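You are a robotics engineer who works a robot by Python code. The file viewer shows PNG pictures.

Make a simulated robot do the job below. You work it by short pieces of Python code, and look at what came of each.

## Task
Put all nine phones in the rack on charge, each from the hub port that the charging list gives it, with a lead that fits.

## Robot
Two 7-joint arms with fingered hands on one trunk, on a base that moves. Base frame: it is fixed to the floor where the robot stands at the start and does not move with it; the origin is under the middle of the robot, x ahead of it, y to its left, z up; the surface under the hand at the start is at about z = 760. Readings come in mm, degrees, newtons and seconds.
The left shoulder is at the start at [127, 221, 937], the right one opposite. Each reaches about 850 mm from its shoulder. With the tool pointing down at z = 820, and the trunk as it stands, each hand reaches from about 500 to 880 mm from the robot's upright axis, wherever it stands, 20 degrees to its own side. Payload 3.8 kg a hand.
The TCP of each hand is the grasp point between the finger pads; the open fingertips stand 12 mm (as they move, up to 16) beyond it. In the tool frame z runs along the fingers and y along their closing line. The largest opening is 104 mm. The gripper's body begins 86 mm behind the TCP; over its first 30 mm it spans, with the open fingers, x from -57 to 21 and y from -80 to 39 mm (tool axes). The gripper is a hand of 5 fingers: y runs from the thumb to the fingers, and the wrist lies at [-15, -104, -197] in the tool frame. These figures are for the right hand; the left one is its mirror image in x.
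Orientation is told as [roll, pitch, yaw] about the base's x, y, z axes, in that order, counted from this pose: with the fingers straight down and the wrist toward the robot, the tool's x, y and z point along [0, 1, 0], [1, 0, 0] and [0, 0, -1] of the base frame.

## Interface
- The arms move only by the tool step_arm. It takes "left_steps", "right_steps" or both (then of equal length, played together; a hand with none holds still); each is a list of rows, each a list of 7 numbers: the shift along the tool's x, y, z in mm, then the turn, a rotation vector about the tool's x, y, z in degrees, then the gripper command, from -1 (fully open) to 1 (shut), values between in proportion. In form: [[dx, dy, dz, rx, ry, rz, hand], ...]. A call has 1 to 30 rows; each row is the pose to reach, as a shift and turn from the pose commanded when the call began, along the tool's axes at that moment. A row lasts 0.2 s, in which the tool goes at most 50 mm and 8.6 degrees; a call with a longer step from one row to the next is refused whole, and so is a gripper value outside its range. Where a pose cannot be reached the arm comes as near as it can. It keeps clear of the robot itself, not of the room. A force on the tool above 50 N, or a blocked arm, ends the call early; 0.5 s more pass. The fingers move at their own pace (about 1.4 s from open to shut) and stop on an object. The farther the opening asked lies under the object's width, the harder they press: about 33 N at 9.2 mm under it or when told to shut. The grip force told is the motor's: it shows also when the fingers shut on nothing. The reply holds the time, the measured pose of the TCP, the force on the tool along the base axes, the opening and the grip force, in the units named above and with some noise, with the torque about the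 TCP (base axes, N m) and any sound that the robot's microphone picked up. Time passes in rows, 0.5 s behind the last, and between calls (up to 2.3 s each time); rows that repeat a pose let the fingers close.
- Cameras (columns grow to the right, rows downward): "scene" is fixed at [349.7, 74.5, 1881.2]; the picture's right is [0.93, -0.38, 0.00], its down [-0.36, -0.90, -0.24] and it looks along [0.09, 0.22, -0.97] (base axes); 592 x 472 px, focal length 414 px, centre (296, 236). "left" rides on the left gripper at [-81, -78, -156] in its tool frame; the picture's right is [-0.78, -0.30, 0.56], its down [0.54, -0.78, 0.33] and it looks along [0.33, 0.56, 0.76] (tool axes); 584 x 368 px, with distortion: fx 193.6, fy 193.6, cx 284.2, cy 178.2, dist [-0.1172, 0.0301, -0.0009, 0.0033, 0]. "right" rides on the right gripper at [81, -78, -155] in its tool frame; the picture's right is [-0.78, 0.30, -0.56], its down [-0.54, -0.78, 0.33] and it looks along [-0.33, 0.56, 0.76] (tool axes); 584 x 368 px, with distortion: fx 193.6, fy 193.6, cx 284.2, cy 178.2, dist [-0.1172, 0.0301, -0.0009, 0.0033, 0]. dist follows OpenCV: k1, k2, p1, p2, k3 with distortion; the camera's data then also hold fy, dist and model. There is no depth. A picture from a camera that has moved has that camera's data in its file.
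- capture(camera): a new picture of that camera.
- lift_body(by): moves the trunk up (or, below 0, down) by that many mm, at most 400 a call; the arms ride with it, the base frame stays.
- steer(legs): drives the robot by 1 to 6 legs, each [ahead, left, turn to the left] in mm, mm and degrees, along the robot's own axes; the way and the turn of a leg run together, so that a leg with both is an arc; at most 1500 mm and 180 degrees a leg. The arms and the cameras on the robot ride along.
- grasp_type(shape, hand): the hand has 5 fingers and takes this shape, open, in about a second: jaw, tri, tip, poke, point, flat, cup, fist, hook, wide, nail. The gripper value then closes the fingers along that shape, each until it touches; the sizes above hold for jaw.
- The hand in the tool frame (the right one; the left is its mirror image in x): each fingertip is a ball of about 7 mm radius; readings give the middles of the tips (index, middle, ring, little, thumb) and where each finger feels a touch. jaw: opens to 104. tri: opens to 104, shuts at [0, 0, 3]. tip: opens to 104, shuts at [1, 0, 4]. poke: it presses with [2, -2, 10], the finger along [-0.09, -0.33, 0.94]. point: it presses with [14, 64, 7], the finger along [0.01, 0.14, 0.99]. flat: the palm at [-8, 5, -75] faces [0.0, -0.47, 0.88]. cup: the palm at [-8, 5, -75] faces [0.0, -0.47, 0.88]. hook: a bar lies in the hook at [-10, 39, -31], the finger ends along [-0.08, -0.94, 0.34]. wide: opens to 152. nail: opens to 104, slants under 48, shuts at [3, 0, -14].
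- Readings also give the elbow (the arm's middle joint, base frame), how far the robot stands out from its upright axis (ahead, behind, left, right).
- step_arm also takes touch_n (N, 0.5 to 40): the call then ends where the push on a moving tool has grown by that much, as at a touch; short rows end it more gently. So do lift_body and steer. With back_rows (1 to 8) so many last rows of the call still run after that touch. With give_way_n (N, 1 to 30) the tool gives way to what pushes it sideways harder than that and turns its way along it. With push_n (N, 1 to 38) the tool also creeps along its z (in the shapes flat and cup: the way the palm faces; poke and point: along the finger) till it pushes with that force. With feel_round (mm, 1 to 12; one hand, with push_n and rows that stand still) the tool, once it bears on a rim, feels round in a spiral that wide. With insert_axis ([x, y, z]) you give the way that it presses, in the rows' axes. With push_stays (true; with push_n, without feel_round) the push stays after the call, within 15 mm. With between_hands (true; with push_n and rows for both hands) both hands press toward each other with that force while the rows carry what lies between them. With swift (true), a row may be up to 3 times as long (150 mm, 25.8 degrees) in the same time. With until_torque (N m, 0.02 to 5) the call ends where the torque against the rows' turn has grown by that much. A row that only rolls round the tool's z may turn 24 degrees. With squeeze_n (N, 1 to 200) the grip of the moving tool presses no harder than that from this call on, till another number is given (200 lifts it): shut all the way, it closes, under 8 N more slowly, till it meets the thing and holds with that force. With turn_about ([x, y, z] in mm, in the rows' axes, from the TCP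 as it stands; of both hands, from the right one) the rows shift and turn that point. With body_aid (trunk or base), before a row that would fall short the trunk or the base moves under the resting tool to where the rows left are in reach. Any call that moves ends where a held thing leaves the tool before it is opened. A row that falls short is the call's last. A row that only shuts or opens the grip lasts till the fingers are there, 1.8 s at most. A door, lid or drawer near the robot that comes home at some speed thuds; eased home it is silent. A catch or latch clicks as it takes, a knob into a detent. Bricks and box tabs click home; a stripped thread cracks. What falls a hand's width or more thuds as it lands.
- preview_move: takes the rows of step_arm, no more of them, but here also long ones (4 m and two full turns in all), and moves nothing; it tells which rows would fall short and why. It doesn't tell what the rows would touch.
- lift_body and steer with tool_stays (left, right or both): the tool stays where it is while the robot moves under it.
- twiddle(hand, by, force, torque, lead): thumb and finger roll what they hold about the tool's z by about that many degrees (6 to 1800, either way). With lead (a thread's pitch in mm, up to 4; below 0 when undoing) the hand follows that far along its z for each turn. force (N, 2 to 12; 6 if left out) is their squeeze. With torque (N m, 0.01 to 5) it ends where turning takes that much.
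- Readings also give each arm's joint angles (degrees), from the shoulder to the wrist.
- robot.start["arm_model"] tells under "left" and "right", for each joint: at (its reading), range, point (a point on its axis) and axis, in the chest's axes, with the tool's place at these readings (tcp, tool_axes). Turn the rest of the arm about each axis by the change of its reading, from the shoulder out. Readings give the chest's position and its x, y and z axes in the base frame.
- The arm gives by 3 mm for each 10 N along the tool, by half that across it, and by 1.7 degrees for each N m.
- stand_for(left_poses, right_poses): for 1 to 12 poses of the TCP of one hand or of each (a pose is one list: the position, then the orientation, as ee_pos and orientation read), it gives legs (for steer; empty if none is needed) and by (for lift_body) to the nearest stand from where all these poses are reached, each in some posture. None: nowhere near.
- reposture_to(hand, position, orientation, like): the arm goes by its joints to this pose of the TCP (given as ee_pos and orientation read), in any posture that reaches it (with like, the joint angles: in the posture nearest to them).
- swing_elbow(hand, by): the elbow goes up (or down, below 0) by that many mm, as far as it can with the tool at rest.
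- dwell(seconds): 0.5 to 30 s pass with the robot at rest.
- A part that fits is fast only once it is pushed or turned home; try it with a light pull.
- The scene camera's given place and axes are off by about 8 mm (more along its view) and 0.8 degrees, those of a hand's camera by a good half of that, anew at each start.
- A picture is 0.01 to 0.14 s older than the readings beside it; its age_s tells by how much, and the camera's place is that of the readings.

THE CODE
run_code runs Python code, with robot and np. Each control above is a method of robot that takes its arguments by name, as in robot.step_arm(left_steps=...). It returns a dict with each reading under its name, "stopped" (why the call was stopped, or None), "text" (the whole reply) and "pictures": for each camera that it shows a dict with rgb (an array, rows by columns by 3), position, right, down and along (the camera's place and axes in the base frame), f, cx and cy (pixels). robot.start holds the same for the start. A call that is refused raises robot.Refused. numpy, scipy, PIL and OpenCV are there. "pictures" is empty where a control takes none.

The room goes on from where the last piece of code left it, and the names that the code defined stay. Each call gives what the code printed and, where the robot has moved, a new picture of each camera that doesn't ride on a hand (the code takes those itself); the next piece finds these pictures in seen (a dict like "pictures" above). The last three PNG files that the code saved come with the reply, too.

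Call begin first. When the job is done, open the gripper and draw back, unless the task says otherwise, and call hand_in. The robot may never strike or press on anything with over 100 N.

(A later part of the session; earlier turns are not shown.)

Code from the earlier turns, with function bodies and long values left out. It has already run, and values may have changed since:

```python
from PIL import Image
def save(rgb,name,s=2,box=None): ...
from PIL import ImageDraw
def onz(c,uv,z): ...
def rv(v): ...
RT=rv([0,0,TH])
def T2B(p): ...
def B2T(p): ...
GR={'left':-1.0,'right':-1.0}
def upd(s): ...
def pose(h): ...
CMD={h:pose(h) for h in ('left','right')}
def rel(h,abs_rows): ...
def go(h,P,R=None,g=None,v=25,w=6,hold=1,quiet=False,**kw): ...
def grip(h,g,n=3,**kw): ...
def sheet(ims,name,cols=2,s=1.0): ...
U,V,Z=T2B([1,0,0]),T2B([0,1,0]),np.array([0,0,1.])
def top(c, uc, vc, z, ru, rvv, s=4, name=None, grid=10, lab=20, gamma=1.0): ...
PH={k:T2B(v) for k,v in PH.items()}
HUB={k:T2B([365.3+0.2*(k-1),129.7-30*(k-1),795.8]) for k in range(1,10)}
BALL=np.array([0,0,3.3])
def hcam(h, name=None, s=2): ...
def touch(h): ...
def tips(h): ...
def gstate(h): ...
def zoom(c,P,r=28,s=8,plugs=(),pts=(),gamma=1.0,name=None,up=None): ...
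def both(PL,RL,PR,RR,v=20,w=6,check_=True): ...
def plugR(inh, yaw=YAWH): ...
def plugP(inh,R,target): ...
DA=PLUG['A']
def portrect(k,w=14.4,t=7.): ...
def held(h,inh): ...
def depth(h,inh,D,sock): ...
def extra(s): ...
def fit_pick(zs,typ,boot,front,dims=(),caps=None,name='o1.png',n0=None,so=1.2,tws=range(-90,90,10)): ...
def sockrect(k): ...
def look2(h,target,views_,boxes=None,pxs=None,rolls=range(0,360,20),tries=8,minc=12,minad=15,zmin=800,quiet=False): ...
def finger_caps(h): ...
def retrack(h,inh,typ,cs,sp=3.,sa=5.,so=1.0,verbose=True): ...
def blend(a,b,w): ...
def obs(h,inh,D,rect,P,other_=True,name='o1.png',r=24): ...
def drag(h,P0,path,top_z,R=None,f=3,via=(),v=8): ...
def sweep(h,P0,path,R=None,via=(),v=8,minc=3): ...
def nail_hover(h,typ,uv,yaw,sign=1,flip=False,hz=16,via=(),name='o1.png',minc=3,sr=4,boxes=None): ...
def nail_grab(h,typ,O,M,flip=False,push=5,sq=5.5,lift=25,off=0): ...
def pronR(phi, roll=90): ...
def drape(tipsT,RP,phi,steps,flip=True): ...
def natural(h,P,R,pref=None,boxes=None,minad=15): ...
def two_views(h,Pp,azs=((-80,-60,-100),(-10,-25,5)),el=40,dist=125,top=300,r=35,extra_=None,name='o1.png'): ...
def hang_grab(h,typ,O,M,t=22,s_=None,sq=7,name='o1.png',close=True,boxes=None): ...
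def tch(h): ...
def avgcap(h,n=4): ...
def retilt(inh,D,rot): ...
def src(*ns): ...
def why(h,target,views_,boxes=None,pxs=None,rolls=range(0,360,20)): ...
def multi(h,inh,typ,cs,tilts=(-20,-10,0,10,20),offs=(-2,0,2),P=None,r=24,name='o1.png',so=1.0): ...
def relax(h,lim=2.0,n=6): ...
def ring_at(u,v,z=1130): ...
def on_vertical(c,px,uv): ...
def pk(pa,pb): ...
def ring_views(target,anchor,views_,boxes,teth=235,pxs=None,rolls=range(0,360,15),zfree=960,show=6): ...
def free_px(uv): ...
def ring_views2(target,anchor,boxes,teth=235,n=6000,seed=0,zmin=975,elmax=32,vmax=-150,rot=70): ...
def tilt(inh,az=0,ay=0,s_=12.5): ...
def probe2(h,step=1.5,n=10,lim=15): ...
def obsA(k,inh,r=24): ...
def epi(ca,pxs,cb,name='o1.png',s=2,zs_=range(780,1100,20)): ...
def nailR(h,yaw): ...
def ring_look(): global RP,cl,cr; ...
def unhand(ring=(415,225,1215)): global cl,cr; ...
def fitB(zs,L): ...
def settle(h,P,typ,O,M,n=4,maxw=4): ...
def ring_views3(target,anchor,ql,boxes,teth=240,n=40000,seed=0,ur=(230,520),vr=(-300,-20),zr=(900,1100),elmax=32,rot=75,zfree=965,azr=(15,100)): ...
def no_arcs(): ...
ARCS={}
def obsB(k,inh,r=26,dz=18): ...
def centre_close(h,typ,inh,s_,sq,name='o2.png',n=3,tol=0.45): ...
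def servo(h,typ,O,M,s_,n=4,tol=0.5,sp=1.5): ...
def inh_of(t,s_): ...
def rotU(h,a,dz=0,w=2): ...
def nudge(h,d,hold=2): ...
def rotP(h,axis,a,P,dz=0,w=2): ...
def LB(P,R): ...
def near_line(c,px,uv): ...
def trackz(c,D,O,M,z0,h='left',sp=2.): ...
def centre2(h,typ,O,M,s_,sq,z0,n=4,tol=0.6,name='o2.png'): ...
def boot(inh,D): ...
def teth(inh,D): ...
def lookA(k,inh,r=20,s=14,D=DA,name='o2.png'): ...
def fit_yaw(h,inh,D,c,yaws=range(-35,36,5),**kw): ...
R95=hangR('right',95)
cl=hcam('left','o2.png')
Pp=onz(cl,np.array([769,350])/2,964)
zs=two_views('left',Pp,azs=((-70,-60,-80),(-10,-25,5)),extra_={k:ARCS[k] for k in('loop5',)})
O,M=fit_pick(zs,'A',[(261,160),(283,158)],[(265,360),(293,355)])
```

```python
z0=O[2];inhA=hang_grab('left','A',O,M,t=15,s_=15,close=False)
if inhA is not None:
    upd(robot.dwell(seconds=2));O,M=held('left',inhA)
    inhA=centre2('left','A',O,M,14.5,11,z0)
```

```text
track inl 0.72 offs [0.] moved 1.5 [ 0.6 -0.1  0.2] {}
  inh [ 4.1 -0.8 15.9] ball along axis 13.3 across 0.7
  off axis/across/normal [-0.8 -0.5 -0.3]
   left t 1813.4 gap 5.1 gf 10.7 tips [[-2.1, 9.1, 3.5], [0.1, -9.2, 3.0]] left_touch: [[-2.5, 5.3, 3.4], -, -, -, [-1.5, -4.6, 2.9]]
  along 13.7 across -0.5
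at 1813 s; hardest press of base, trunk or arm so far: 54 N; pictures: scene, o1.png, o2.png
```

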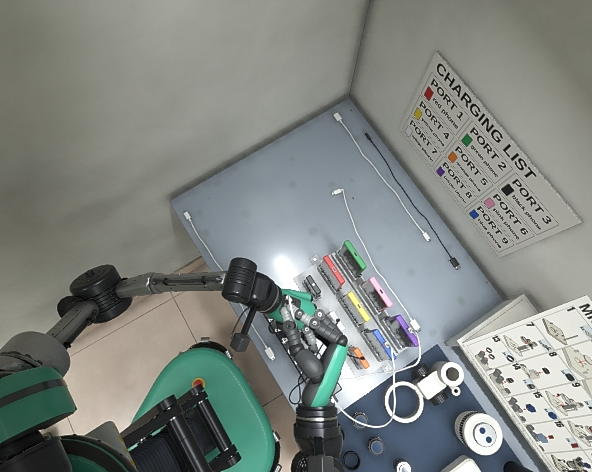

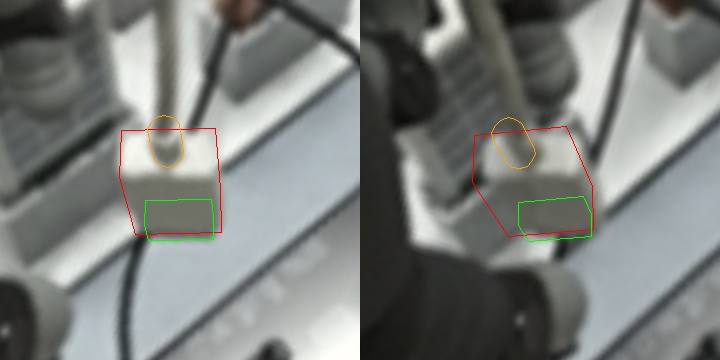

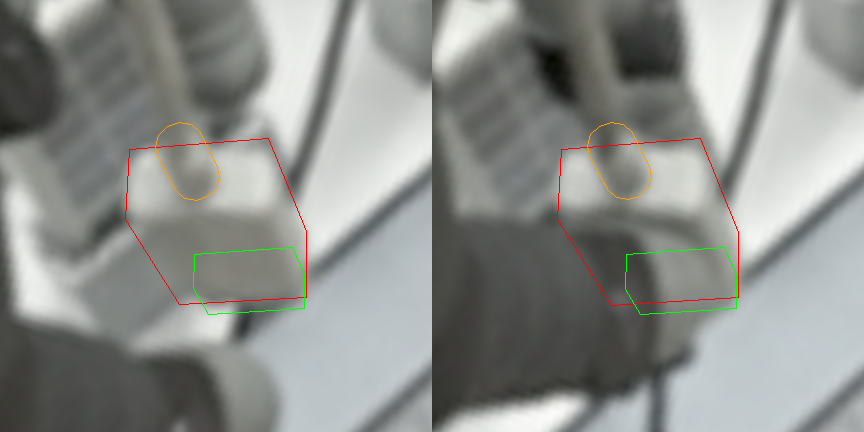

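```python
RA=plugR(inhA)
both(plugP(inhA,plugR(inhA,18),T2B([362,25,960])),plugR(inhA,18),T2B([380,-40,1228]),R95,v=10);print(teth(inhA,DA));gstate('left')
both(plugP(inhA,RA,T2B([360,-5,935])),RA,T2B([385,-95,1190]),R95,v=10);print(teth(inhA,DA))
both(plugP(inhA,RA,T2B([360,-12,885])),RA,T2B([385,-100,1140]),R95,v=10)
both(plugP(inhA,RA,T2B([364,-18,826])),RA,T2B([385,-105,1080]),R95,v=7);print(teth(inhA,DA));gstate('left')
def rectA(k,inh,D=DA,name='o2.png',h='left'):
    c=avgcap(h,4);O,M=held(h,inh);Tp=O-M[:,0]*D['L'];S=HUB[k] if isinstance(k,int) else PH[k];ims=[]
    for P,w,t,yaw in((Tp,D['W'],D['T'],None),(S,14.4 if isinstance(k,int) else 11.4,7. if isinstance(k,int) else 5.4,0)):
        t_=B2T(P);im=top(c,t_[0],t_[1],t_[2],14,14,s=18,grid=0,gamma=.8);d=ImageDraw.Draw(im)
        ey,ez=(B2T(M[:,1]),B2T(M[:,2])) if yaw is None else (np.array([0,1.,0]),np.array([1.,0,0]))
        pts=[ey*a*w/2+ez*b*t/2 for a,b in((-1,-1),(-1,1),(1,1),(1,-1),(-1,-1))]
        d.line([((14-p[1])*18,(14-p[0])*18) for p in pts],fill=(255,0,0) if yaw is None else (0,255,255));ims.append(im)
    rect=[portrect(k)] if isinstance(k,int) else [sockrect(k)]
    ims.append(zoom(c,O-M[:,0]*12,18,14,[(D,O,M)],rect,gamma=.8,up=U));sheet(ims,name,3);return c
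upd(robot.dwell(seconds=1));c=rectA(6,inhA);save(c['rgb'],'o1.png');print(depth('left',inhA,DA,HUB[6]))
```

```text
left T [361.7  25.5 977.6] ori [-15.1, -1.6, 30.1] F [-0.1 -0.1 -0.7] gap 4.3 gf 11.4 q [  26   22  -34  127    6 -100   64] elb [ 60 262 976]
right T [ 380.1  -41.5 1227.2] ori [89.7, -0.1, 15.2] F [-0.7 -0.2 -0.9] gap 0.1 gf 2.5 q [ 87  61 -84 120  32  -2 145] elb [ 101 -512 1207]
  hands apart 259 max 280
244
   left t 1816.2 gap 4.3 gf 11.4 tips [[-2.1, 9.1, 3.5], [-1.3, -8.7, 2.9]] left_touch: [[-2.6, 3.9, 4.3], -, -, -, [-0.7, -3.2, 2.8]]
left T [359.8  -4.3 951.7] ori [-14.8, -1.6, 12.4] F [ 0.9  0.4 -0.1] gap 4.3 gf 10.7 q [ 25  24 -35 124  16 -87  52] elb [ 54 272 980]
right T [ 385.4  -94.4 1190.8] ori [89.7, -0.1, 15.2] F [ 0.4 -0.9 -0.7] gap 0.1 gf 2.3 q [ 86  68 -90 119  30   9 144] elb [  67 -533 1207]
  hands apart 257 max 260
242
left T [360.4 -10.9 903. ] ori [-14.8, -1.6, 12.5] F [ 0.4  0.3 -1.3] gap 4.3 gf 10.8 q [ 20  24 -37 120  11 -80  53] elb [ 34 273 973]
right T [ 385.  -100.7 1139.7] ori [89.9, -0.2, 15.3] F [0.4 0.  0.1] gap 0.1 gf 2.6 q [ 73  67 -84 116  32  12 134] elb [  69 -533 1179]
  hands apart 254 max 257
left T [363.7 -17.7 844.1] ori [-14.8, -1.6, 12.5] F [ 0.1 -0.1  0. ] gap 4.3 gf 11.3 q [ 18  24 -40 113   8 -70  54] elb [ 20 269 965]
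right T [ 386.4 -105.2 1080.5] ori [89.9, -0.2, 15.3] F [ 0.1 -0.1 -0.4] gap 0.1 gf 3.1 q [ 61  65 -79 111  30  16 128] elb [  62 -527 1148]
  hands apart 253 max 256
238
   left t 1822.5 gap 4.3 gf 11.3 tips [[-2.1, 9.1, 3.5], [-1.3, -8.7, 2.9]] left_touch: [[-2.1, 4.6, 3.7], -, -, -, [-0.7, -2.9, 3.7]]
[-2.   0.4 24.1]
at 1824 s; hardest press of base, trunk or arm so far: 54 N; pictures: scene, o2.png, o1.png
```

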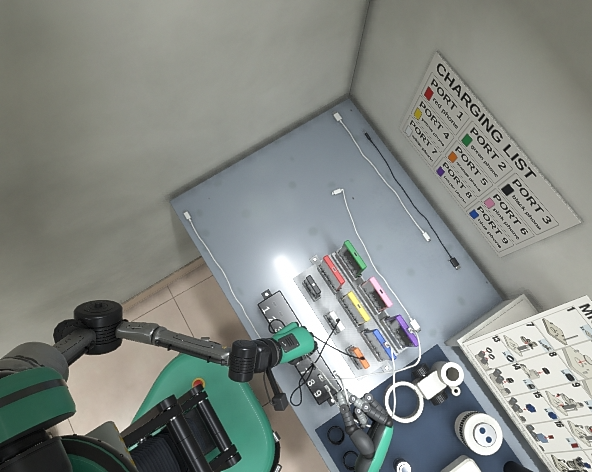

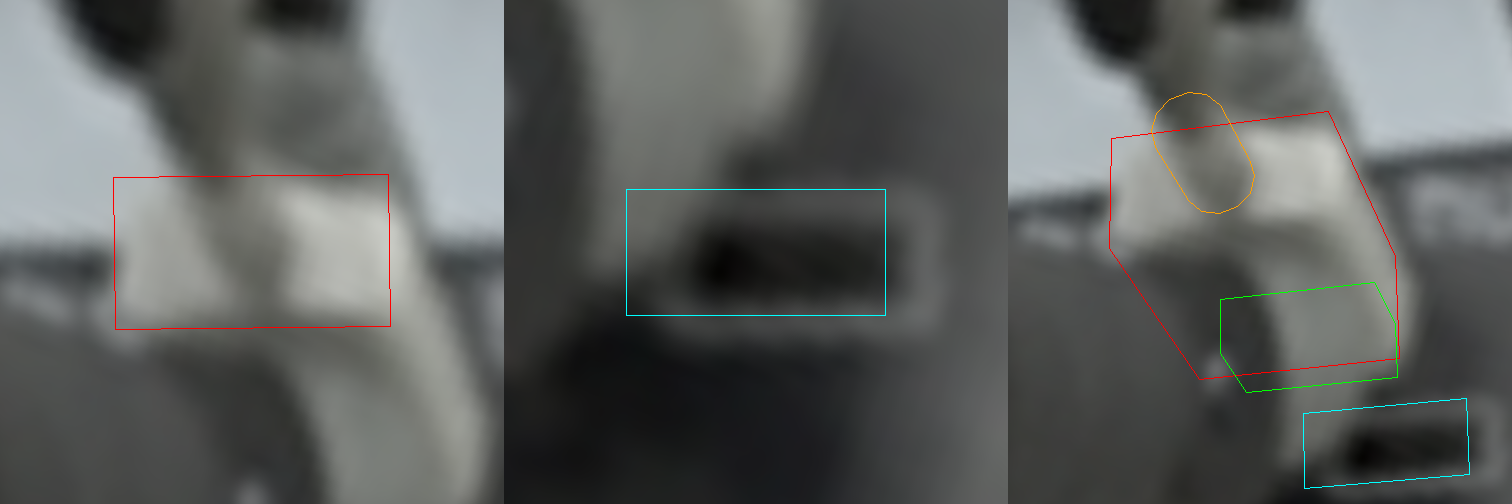

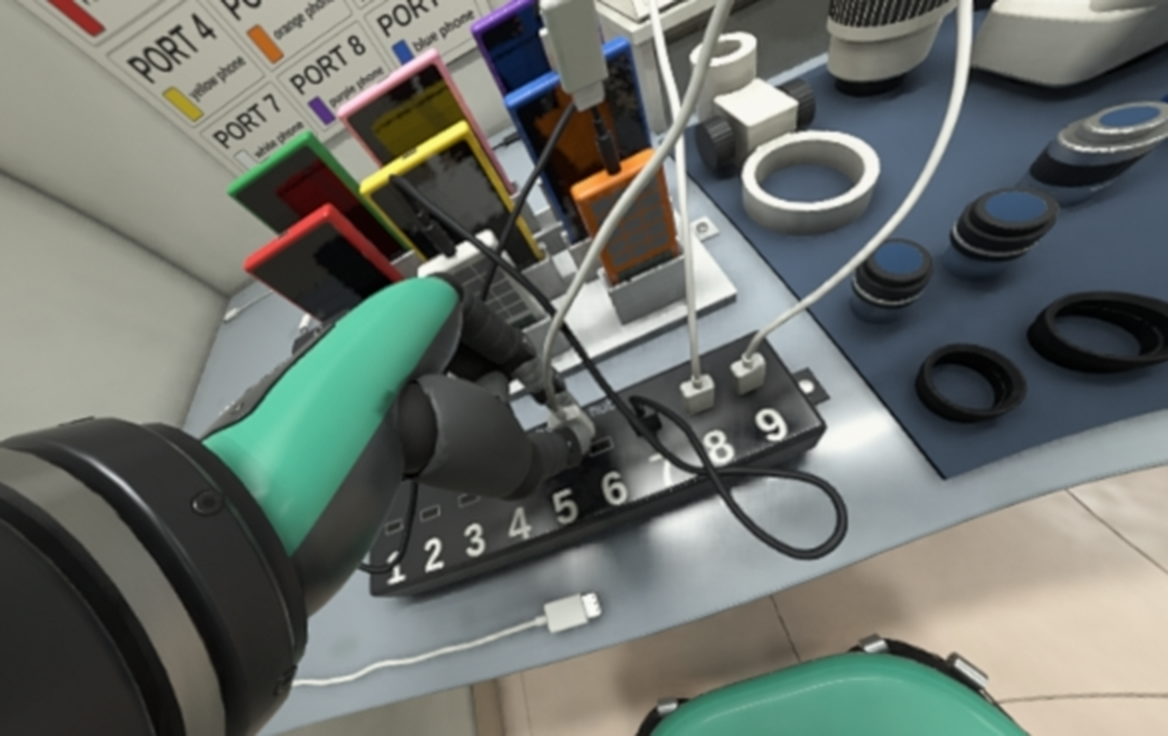

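```python
inhA=tilt(inhA,az=0,s_=13.7)
O,M=held('left',inhA);Q=rv(U*-2.5);p,R=pose('left');b=p+R@BALL
O2=b+Q@(O-b)-V*0.5;inhA=(R.T@(O2-p),R.T@(Q@M));print(depth('left',inhA,DA,HUB[6]),B2T((Q@M)[:,0]).round(3))
RA=plugR(inhA);p0,R0=CMD['left'];tip0=p0+R0@(inhA[0]+inhA[1][:,0]*8)
tip1=tip0+RT@np.array([1.4,-1.2,-19])
both(tip1-RA@(inhA[0]+inhA[1][:,0]*8),RA,T2B([385,-105,1062]),R95,v=4)
upd(robot.dwell(seconds=.5));c=rectA(6,inhA);print(depth('left',inhA,DA,HUB[6]))
```

```text
[-2.  -1.  24.2] [ 0.004 -0.046 -0.999]
left T [366.3 -19.4 826.4] ori [-12.4, -1.7, 12.5] F [-0.   0.5  0. ] gap 4.7 gf 11.2 q [ 18  23 -42 110   4 -69  54] elb [ 20 259 960]
right T [ 385.8 -106.1 1061.8] ori [89.7, -0.3, 15.3] F [ 0.7 -1.   0.7] gap 0.1 gf 2.5 q [ 58  64 -79 109  31  18 126] elb [  65 -523 1137]
  hands apart 252 max 254
[ 0.4 -1.2  5.9]
at 1826 s; hardest press of base, trunk or arm so far: 54 N; pictures: scene, o2.png
```

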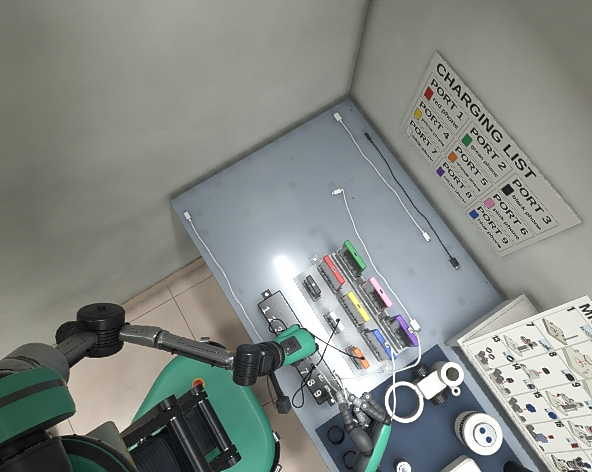

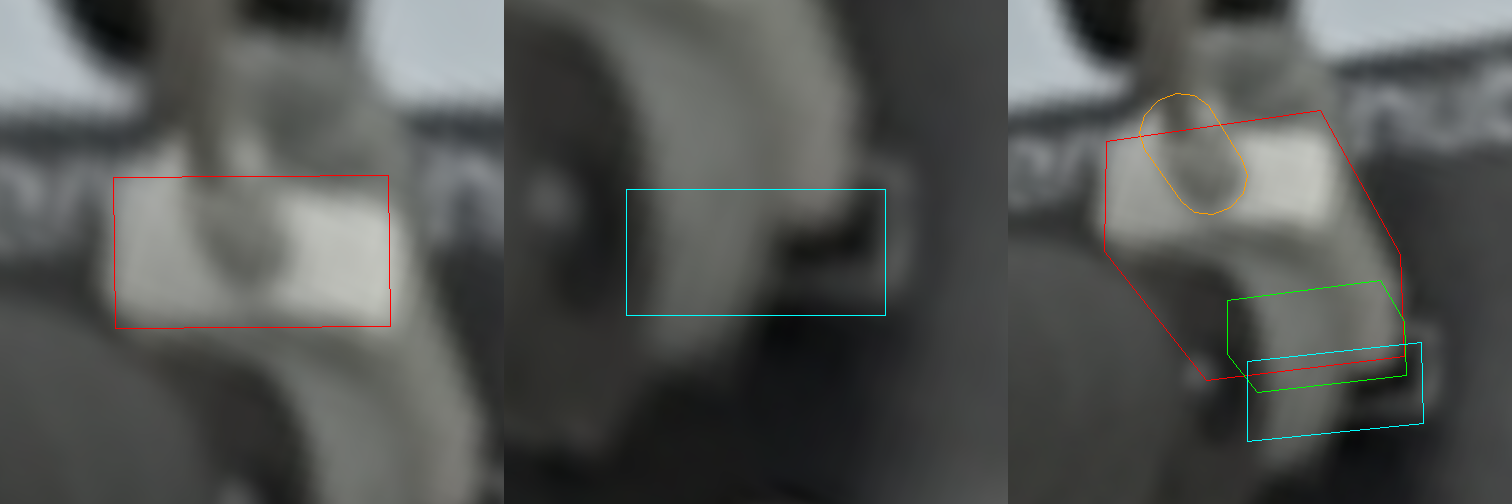

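```python
gstate('left');upd(robot.dwell(seconds=2));gstate('left')
c=avgcap('left',6);O,M=held('left',inhA);Tp=O-M[:,0]*DA['L'];t_=B2T(Tp)
im=top(c,t_[0],t_[1],t_[2],14,14,s=24,grid=0,gamma=1.0);a=np.asarray(im.convert('L'),float);a=np.clip((a-70)/(a.max()-70),0,1)*255
sheet([im,Image.fromarray(a.astype(np.uint8)).convert('RGB')],'o1.png');i2=fit_yaw('left',inhA,DA,c,yaws=range(-16,9,4))
```

```text
left t 1825.8 gap 4.7 gf 10.3 tips [[-2.1, 9.1, 3.5], [0.3, -9.4, 2.6]] left_touch: [[-1.8, 5.4, 4.1], -, -, -, [-1.0, -3.6, 2.9]]
   left t 1827.8 gap 4.7 gf 10.9 tips [[-2.1, 9.1, 3.5], [0.3, -9.4, 2.6]] left_touch: [[-1.6, 4.7, 4.3], -, -, -, [-0.4, -3.4, 2.9]]
  q 4.98 -16 O [366.4 -20.9 810. ] axis [ 0.001  0.033 -0.999] nyaw -8.0
  q 4.86 -12 O [366.2 -21.  809.8] axis [-0.013  0.026 -1.   ] nyaw -4.9
  q 4.86 -8 O [366.2 -21.  809.8] axis [-0.01   0.018 -1.   ] nyaw -3.7
at 1828 s; hardest press of base, trunk or arm so far: 54 N; pictures: scene, o1.png
```

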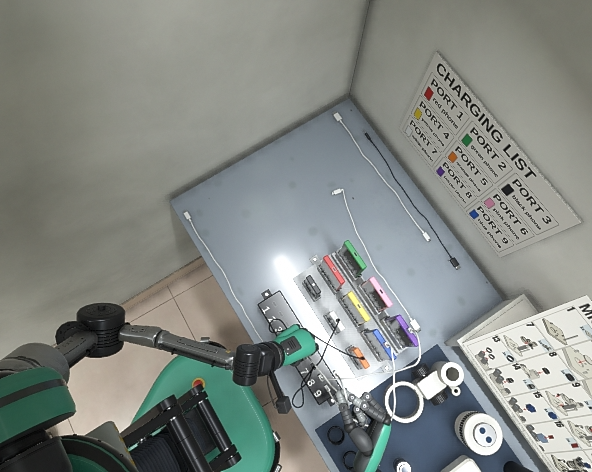

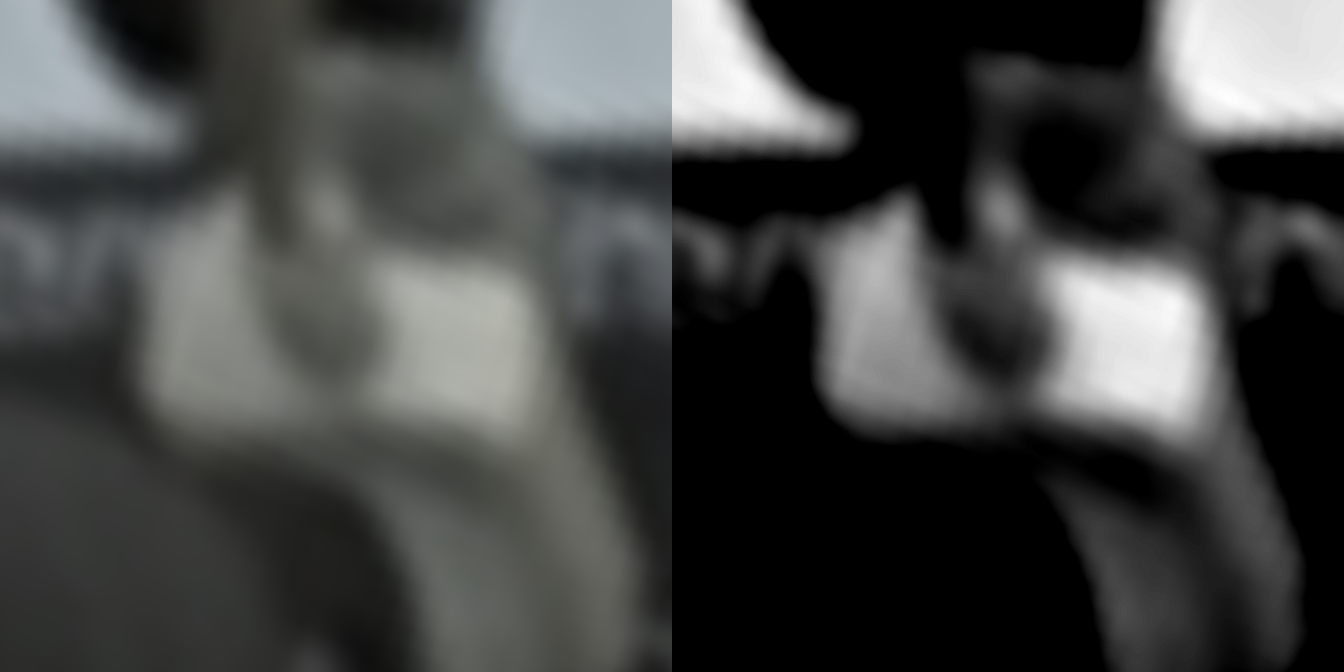

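```python
def setyaw(inh,a,h='left'):
    p,R=pose(h);return (inh[0],R.T@rv(Z*a)@R@inh[1])
def retip(inh,R,d,D=DA,h='left',**kw):
    p0,R0=CMD[h];t=inh[0]+inh[1][:,0]*D['sl'];return go(h,p0+R0@t+RT@np.array(d,float)-R@t,R,quiet=True,w=2,v=2,**kw)
inhA=setyaw(inhA,-4.5);RA=plugR(inhA);retip(inhA,RA,[0.8,0.4,-2.5])
c=rectA(6,inhA,name='o1.png');print(depth('left',inhA,DA,HUB[6]));gstate('left')
go('left',CMD['left'][0]-Z*9,v=0.8,touch_n=3);print(depth('left',inhA,DA,HUB[6]),touch('left'))
c=rectA(6,inhA)
```

```text
[ 0.8 -2.7  0.5]
   left t 1828.7 gap 4.7 gf 10.9 tips [[-2.1, 9.1, 3.5], [0.3, -9.4, 2.6]] left_touch: [[-1.6, 5.3, 3.4], -, -, -, [-1.8, -3.4, 2.7]]
  >> stopped in row 6 (left hand): touch
left T [365.7 -20.1 821.4] ori [-12.3, -1.5, 16.6] F [-0.2  0.4  1.7] gap 5.0 gf 10.9 q [ 17  21 -42 108   1 -71  58] elb [ 17 254 960]
[-0.4 -2.1  0.9] left_touch: [[-1.4, 4.8, 2.2], -, -, -, [-1.0, -3.4, 3.0]]
at 1831 s; hardest press of base, trunk or arm so far: 54 N; pictures: scene, o1.png, o2.png
```

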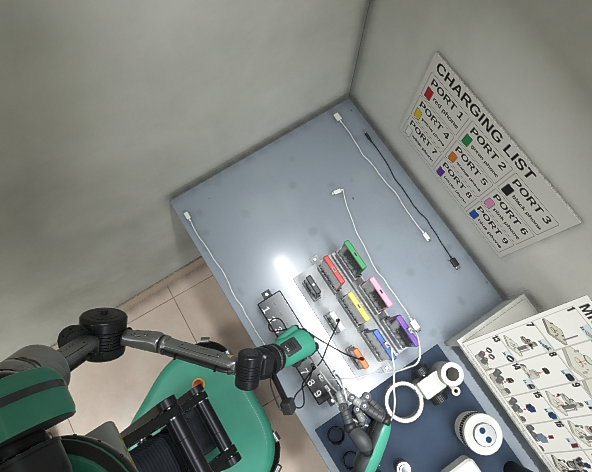

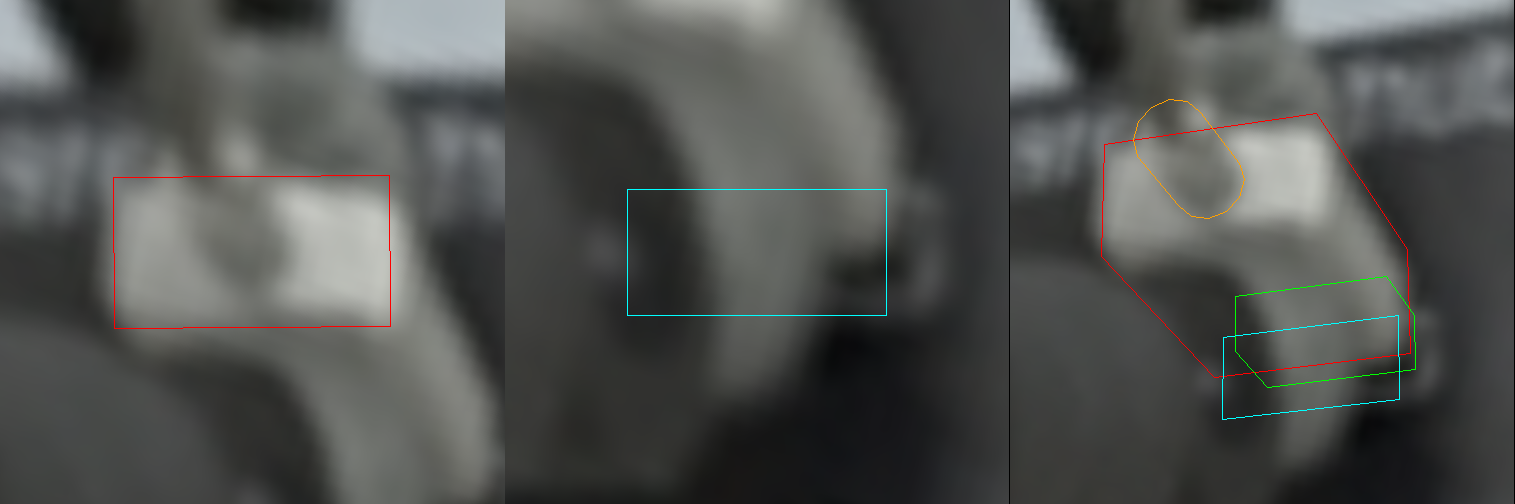

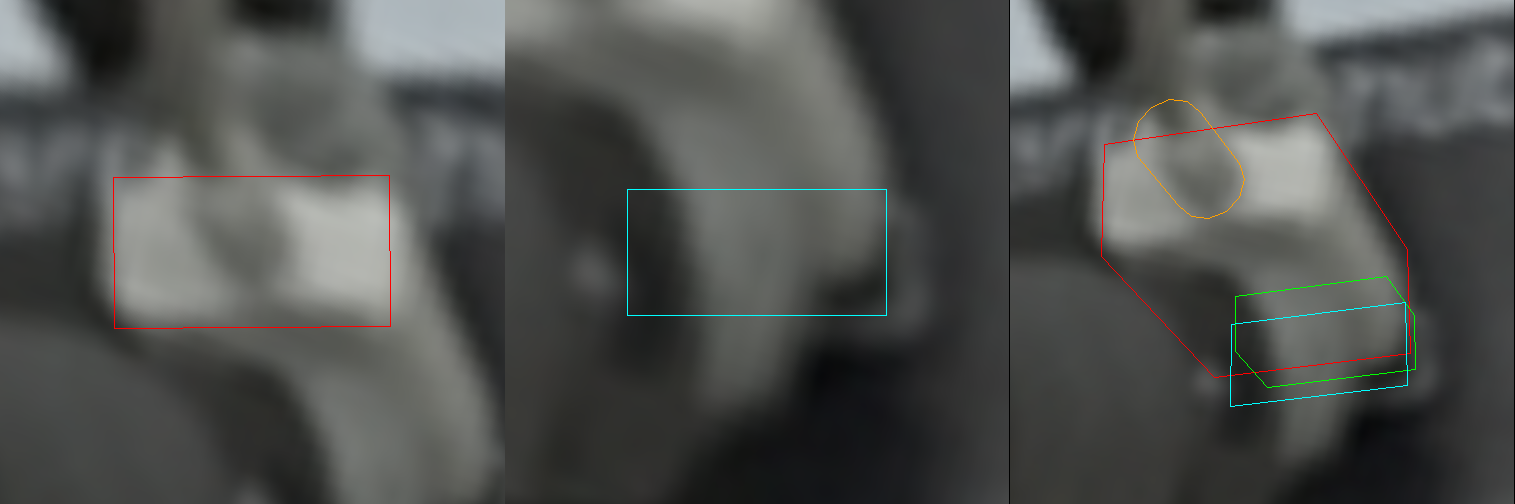

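```python
def peck(h,offs,down=3.0,up=2.5,thr=2.2):
    p0,R=CMD[h];p0=p0.copy()
    for o in offs:
        d=RT@np.array([o[0],o[1],0]);pc=CMD[h][0]
        rows=[(np.r_[pc[:2],p0[2]+up],R,GR[h]),(p0+d+Z*up,R,GR[h]),(p0+d+Z*up,R,GR[h]),(p0+d,R,GR[h]),(p0+d-Z*down*.5,R,GR[h])]+[(p0+d-Z*down,R,GR[h])]*4
        s=upd(robot.step_arm(**{h+'_steps':rel(h,rows)}));extra(s);CMD[h]=(p0+d-Z*down,R)
        s=upd(robot.dwell(seconds=0.5));f=B2T(s[h+'_mean force']);p,Rm=pose(h);t=tips(h)
        print('  ',o,'ball',B2T(p+Rm@BALL).round(1),'F',f.round(1),'skew',round(t[1,0]-t[0,0],1))
        if f[2]<thr: return True
        if abs(t[1,0]-t[0,0])>4.5: break
    pc=CMD[h][0];go(h,np.r_[pc[:2],p0[2]],quiet=True);return False
print(B2T(CMD['left'][0]))
ok=peck('left',[(0,0.6),(-0.9,0.6),(0.9,0.6),(0,1.5),(0,-0.4)]);print(ok)
c=rectA(6,inhA);print(depth('left',inhA,DA,HUB[6]))
```

```text
[365.66502857 -20.07328769 821.4       ]
   (0, 0.6) ball [366.2 -20.3 817.8] F [-0.8 -0.7  5.6] skew 1.8
   (-0.9, 0.6) ball [365.9 -19.2 817.1] F [-0.6 -1.   4.9] skew 1.8
   (0.9, 0.6) ball [367.9 -20.6 817.7] F [-0.5 -0.6  4.9] skew 2.8
   (0, 1.5) ball [365.2 -19.2 818.2] F [-0.  -0.5  5.5] skew 2.8
   (0, -0.4) ball [365.9 -19.9 816.9] F [ 0.5 -0.9  4.9] skew 2.8
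False
[ 0.3 -1.7 -0.9]
at 1843 s; hardest press of base, trunk or arm so far: 54 N; pictures: scene, o2.png
```

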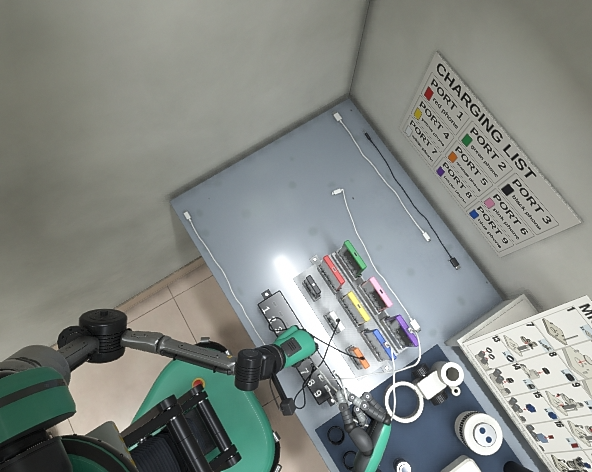

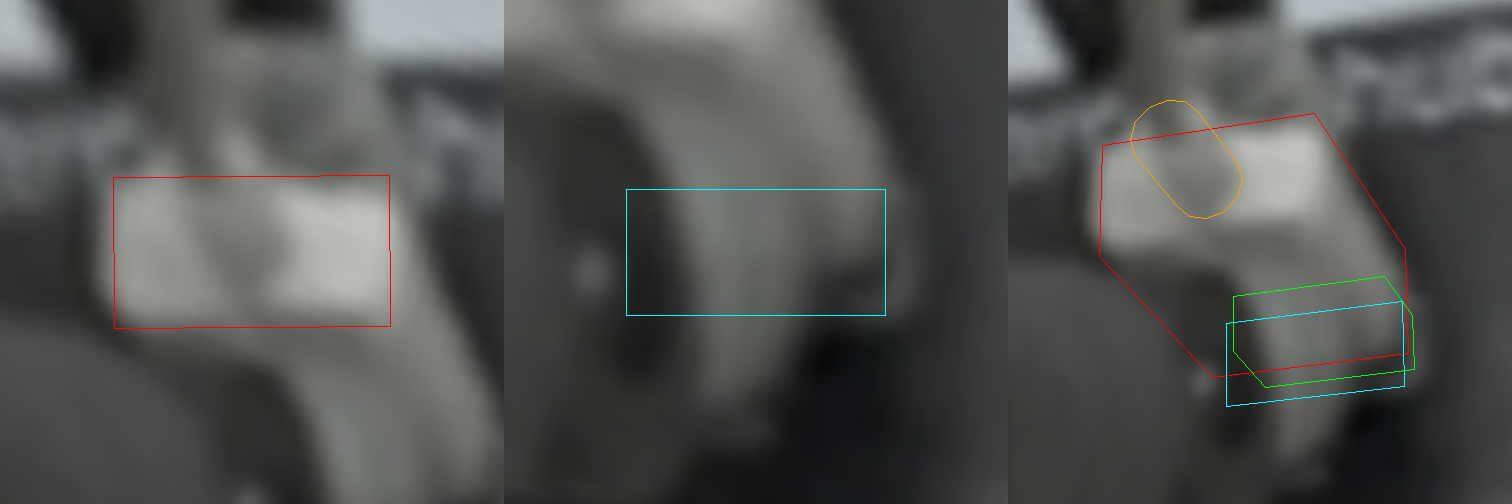

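```python
ok=peck('left',[(0,-0.9),(-0.9,-0.9),(0.9,-0.9),(0,-1.8),(-1.6,0),(1.6,0)]);print(ok,touch('left'))
c=rectA(6,inhA);print(depth('left',inhA,DA,HUB[6]))
```

```text
(0, -0.9) ball [367.1 -21.1 816.3] F [-0.2 -0.3  4.5] skew 2.8
   (-0.9, -0.9) ball [366.6 -20.7 815.4] F [ 0.7 -0.2  3.8] skew 2.8
   (0.9, -0.9) ball [369.2 -21.7 817.2] F [-0.8 -0.3  5.4] skew 2.8
   (0, -1.8) ball [367.2 -22.4 815.6] F [-0.   0.6  3.2] skew 2.8
   (-1.6, 0) ball [366.3 -21.  816.6] F [ 1.5 -0.5  3.6] skew 3.8
   (1.6, 0) ball [368.7 -19.9 817.9] F [-0.3  0.7  5.5] skew 3.8
False left_touch: [[-1.3, 4.3, 4.2], -, -, -, [0.4, -2.1, 2.3]]
[ 2.  -0.8  0.9]
at 1858 s; hardest press of base, trunk or arm so far: 54 N; pictures: scene, o2.png
```

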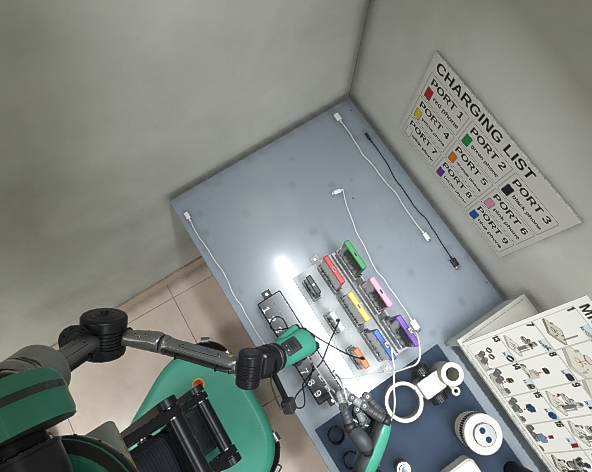

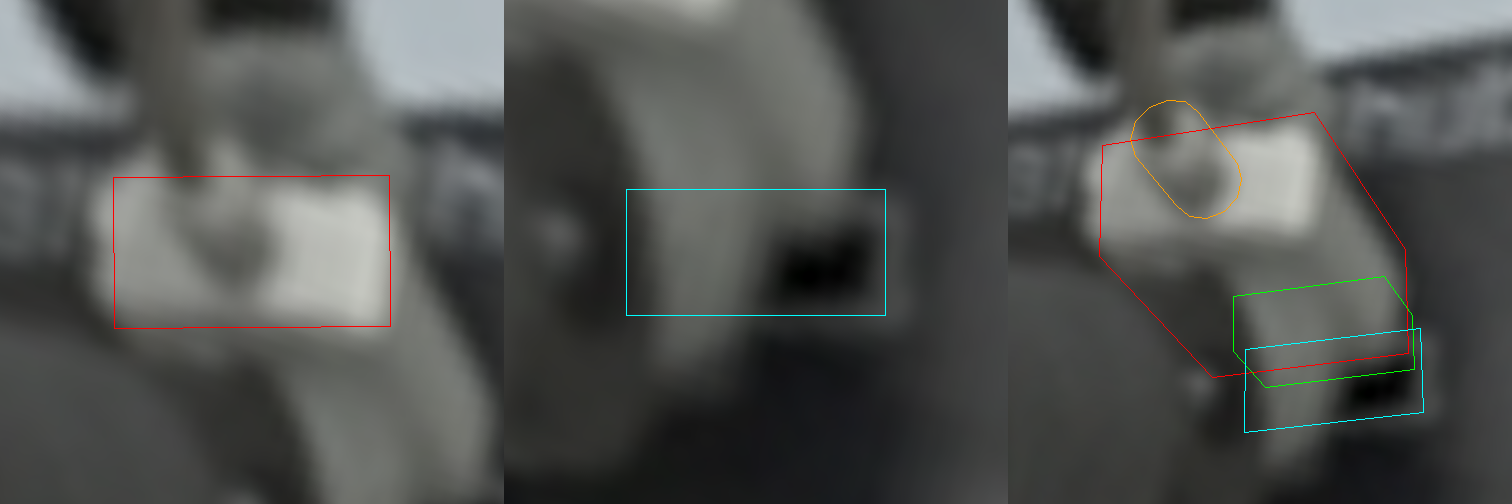

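```python
nudge('left',[0,0,2.5])
inhA=setyaw(inhA,-4);RA=plugR(inhA);retip(inhA,RA,[-2.2,-1.3,0])
def sink(h,n=6,step=1.5,lim=8):
    for k in range(n):
        p0,Rc=CMD[h]
        s=upd(robot.step_arm(**{h+'_steps':rel(h,[(p0-Z*step,Rc,GR[h])]*3)}));extra(s);CMD[h]=(p0-Z*step,Rc)
        p,R=pose(h);f=B2T(s[h+'_mean force']);t=tips(h);print('  ball',B2T(p+R@BALL).round(1),'F',f.round(1),'skew',round(t[1,0]-t[0,0],1),'gap',s[h+'_finger_gap'])
        if 'snap' in s['text']: return True
        if abs(f[2])>lim or s['stopped'] or abs(t[1,0]-t[0,0])>6: return False
    return False
sink('left',8,1.5,7);c=rectA(6,inhA);print(depth('left',inhA,DA,HUB[6]))
```

```text
ball [367.  -19.4 820.2] F [-0.4 -0.2 -0. ] gap 5.0 gf 11.1 left_touch: [[-0.8, 5.4, 3.6], -, -, -, [-0.2, -3.7, 3.3]]
  ball [365.9 -20.9 820.5] F [ 0.   0.3 -0. ] skew 3.8 gap 5.0
  ball [366.7 -21.7 818.7] F [-0.3 -0.3  0.3] skew 3.8 gap 5.0
  ball [367.5 -21.9 816. ] F [-0.6 -0.   2.5] skew 3.8 gap 5.0
  ball [367.5 -22.4 815.6] F [-0.5 -0.3  4. ] skew 3.8 gap 5.0
  ball [367.1 -23.6 816.3] F [-0.4 -0.8  6.4] skew 3.8 gap 5.1
  ball [366.4 -22.2 814.2] F [ 0.1 -0.8  7.3] skew 3.8 gap 5.3
[ 0.4 -3.4 -3.1]
at 1864 s; hardest press of base, trunk or arm so far: 54 N; pictures: scene, o2.png
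```

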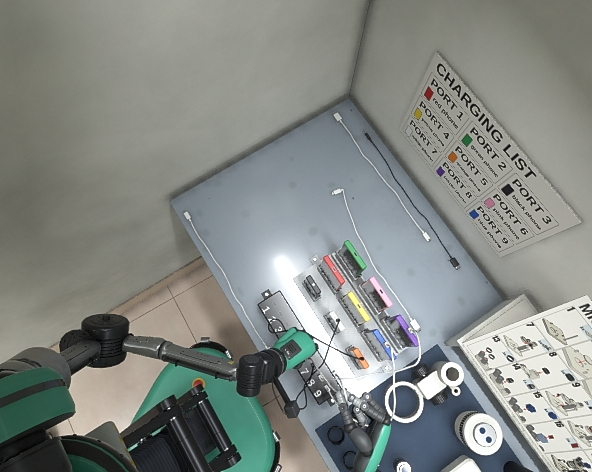

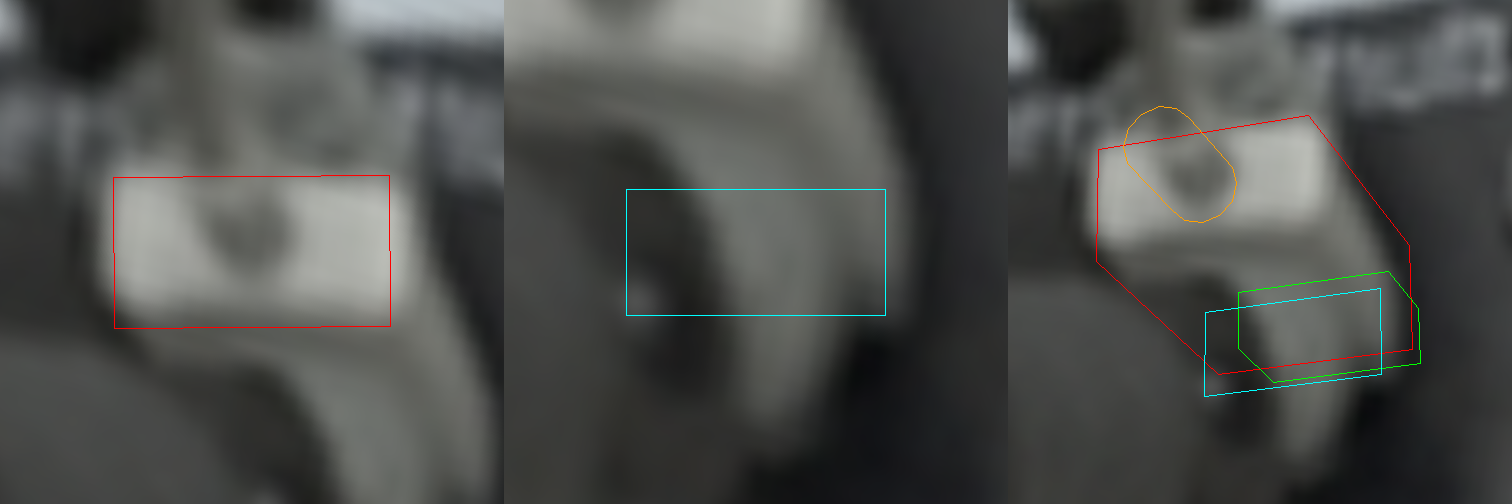

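```python
nudge('left',[0,0,3.0])
grip('left',1.0,2,squeeze_n=5);gstate('left')
for d in ([0,1.3,0],[0,1.3,0],[-1.2,0,0],[2.4,0,0],[-1.2,-0.6,0]): nudge('left',d)
c=rectA(6,inhA);print(depth('left',inhA,DA,HUB[6]));gstate('left')
```

```text
ball [366.3 -22.3 814.5] F [-0.5  0.2  3.4] gap 5.3 gf 10.9 left_touch: [[-1.2, 5.4, 3.3], -, -, -, [-0.6, -2.8, 2.9]]
   left t 1865.9 gap 4.0 gf 5.5 tips [[-0.6, 9.6, 4.0], [0.9, -8.9, 3.2]] left_touch: [[-0.8, 4.0, 4.8], -, -, -, [-0.2, -3.8, 2.2]]
  ball [365.9 -20.5 815.6] F [ 1.  -0.8  2.5] gap 2.6 gf 5.1 left_touch: [[0.0, 4.0, 3.7], -, -, -, [0.1, -4.0, 3.4]]
  ball [364.9 -20.3 815.9] F [ 0.6 -1.7  3.7] gap 2.6 gf 4.9 left_touch: [[0.5, 4.4, 3.9], -, -, -, [0.1, -4.2, 2.8]]
  ball [364.5 -20.3 815.9] F [ 1.4 -1.4  2.9] gap 2.6 gf 5.0 left_touch: [[0.4, 4.8, 3.7], -, -, -, [-0.8, -3.9, 3.1]]
  ball [366.9 -19.  814.9] F [-0.7 -1.2  3.4] gap 2.5 gf 4.6 left_touch: [[-0.8, 4.0, 3.2], -, -, -, [0.0, -4.4, 3.0]]
  ball [366.5 -19.1 815. ] F [ 0.3 -0.9  2.9] gap 2.5 gf 5.2 left_touch: [[0.5, 3.7, 3.2], -, -, -, [0.1, -3.6, 3.2]]
[ 0.4 -0.3 -2.3]
   left t 1870.5 gap 2.5 gf 5.2 tips [[-0.6, 9.6, 4.0], [-0.7, -9.0, 3.2]] left_touch: [[0.5, 3.7, 3.2], -, -, -, [0.1, -3.6, 3.2]]
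at 1871 s; hardest press of base, trunk or arm so far: 54 N; pictures: scene, o2.png
```

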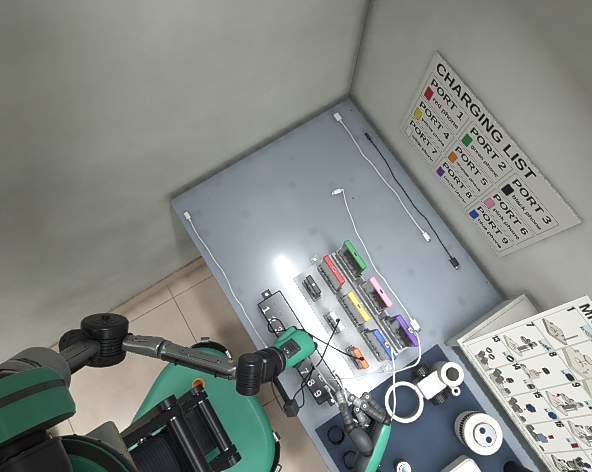

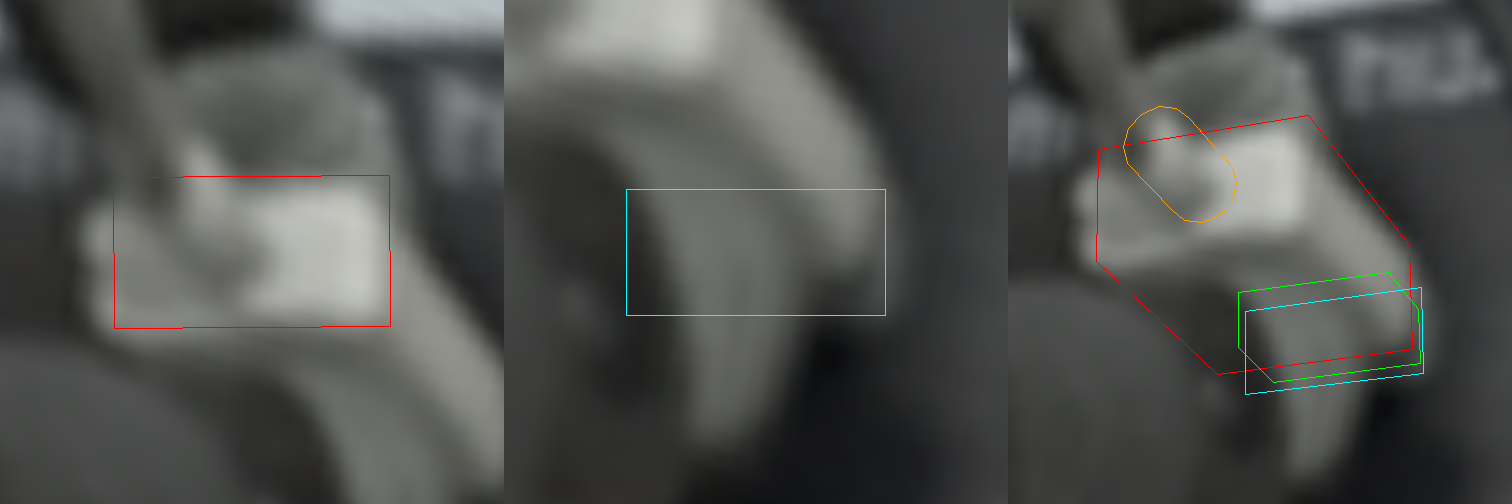

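```python
nudge('left',[0,-1.6,0])
grip('left',1.0,2,squeeze_n=16);gstate('left')
ok=sink('left',10,1.5,14);print(ok);c=rectA(6,inhA);print(depth('left',inhA,DA,HUB[6]));gstate('left')
```

```text
ball [366.5 -20.4 814.5] F [ 0.4 -0.8  3.2] gap 2.5 gf 4.9 left_touch: [[-1.1, 4.1, 5.0], -, -, -, [0.3, -4.3, 3.4]]
   left t 1872.2 gap 1.4 gf 16.1 tips [[-1.3, 7.8, 4.3], [1.8, -8.5, 2.9]] left_touch: [[-2.7, 4.0, 3.7], -, -, -, [0.2, -3.1, 2.8]]
  ball [366.2 -20.1 815.3] F [-0.9  0.3  4.2] skew 3.7 gap 1.5
  ball [366.3 -20.3 815.1] F [-1.2  0.8  6.1] skew 3.0 gap 1.5
  ball [366.7 -20.1 814.9] F [-1.  -0.2  7.4] skew 3.0 gap 1.3
  ball [366.1 -21.5 813.1] F [-0.8 -0.  10.3] skew 1.4 gap 1.3
  ball [367.2 -21.2 812.5] F [-1.2 -0.1 11.8] skew 1.4 gap 1.3
  ball [367.2 -20.9 812.2] F [-1.4 -0.8 12.6] skew 1.4 gap 1.3
  >> heard: snap
  ball [366.  -21.6 808.3] F [-0.6  0.6  9.9] skew 4.8 gap 1.3
True
[ 0.1 -2.7 -9. ]
   left t 1877.1 gap 1.3 gf 15.8 tips [[-3.6, 9.6, 4.9], [1.2, -7.3, 2.1]] left_touch: [[-2.5, 5.5, 3.7], -, -, -, [0.2, -3.3, 2.8]]
at 1877 s; hardest press of base, trunk or arm so far: 54 N; pictures: scene, o2.png
```

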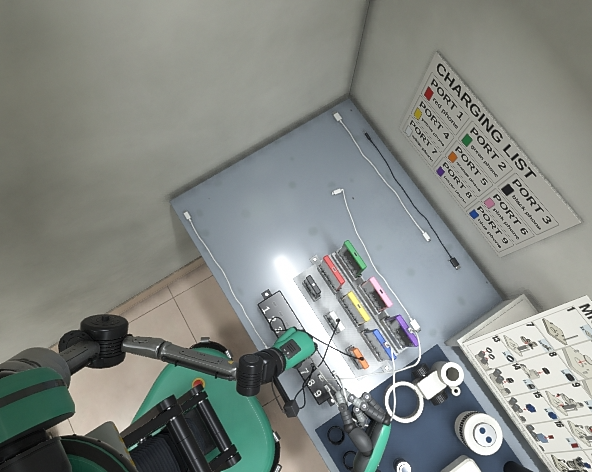

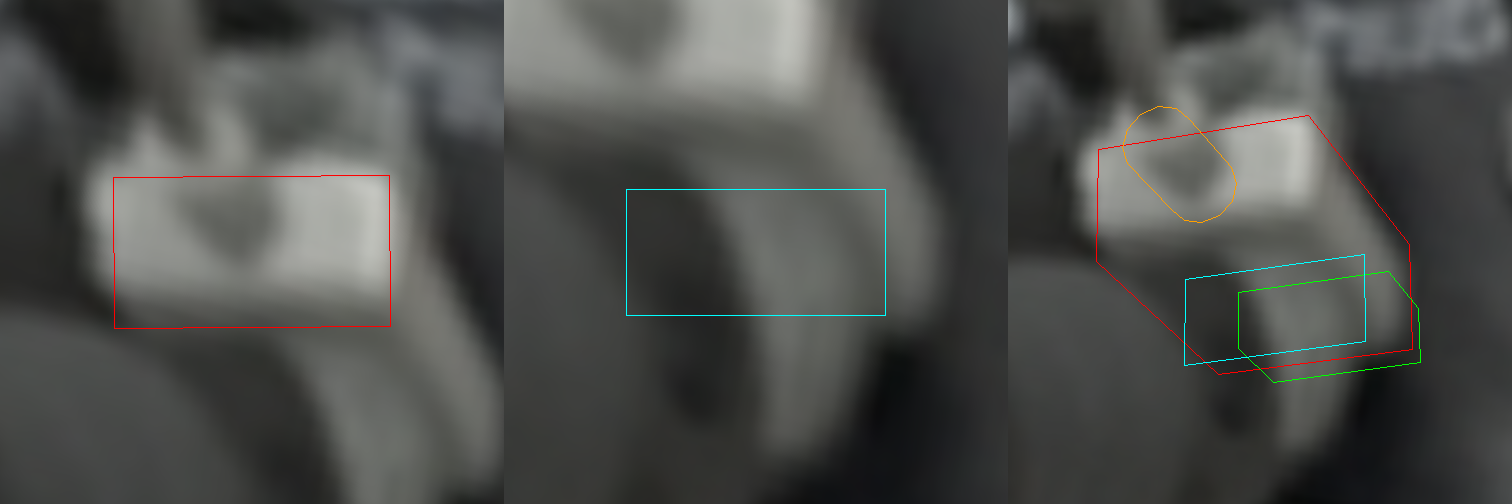

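```python
relax('left')
grip('left',0.66,2);gstate('left')
go('left',CMD['left'][0]+Z*22+V*4,v=5,touch_n=5)
go('left',CMD['left'][0]+Z*35+V*20,v=7,touch_n=4)
go('left',CMD['left'][0]+Z*50+V*50-U*10,v=10,touch_n=4)
c=hcam('left','o1.png')
```

```text
relaxed F [-0.2 -0.1 -0.3]
   left t 1881.4 gap 17.1 gf 0.1 tips [[0.3, 16.3, 4.2], [-0.1, -18.0, 3.5]] None
left T [367.8 -15.9 834.4] ori [-11.8, -1.6, 20.7] F [ 0.8 -0.1  0.8] gap 17.1 gf 0.0 q [ 17  20 -42 110  -2 -76  60] elb [ 17 249 955]
left T [366.8   2.7 869.3] ori [-11.8, -1.6, 20.7] F [ 1.1  0.4 -0.1] gap 17.1 gf 0.1 q [ 18  22 -38 116   2 -80  58] elb [ 24 259 963]
left T [355.3  54.2 919.8] ori [-11.8, -1.6, 20.7] F [-0.4  1.1  0.4] gap 17.1 gf 0.1 q [ 17  28 -30 126  10 -86  54] elb [ 18 294 973]
at 1888 s; hardest press of base, trunk or arm so far: 54 N; pictures: scene, o1.png
```

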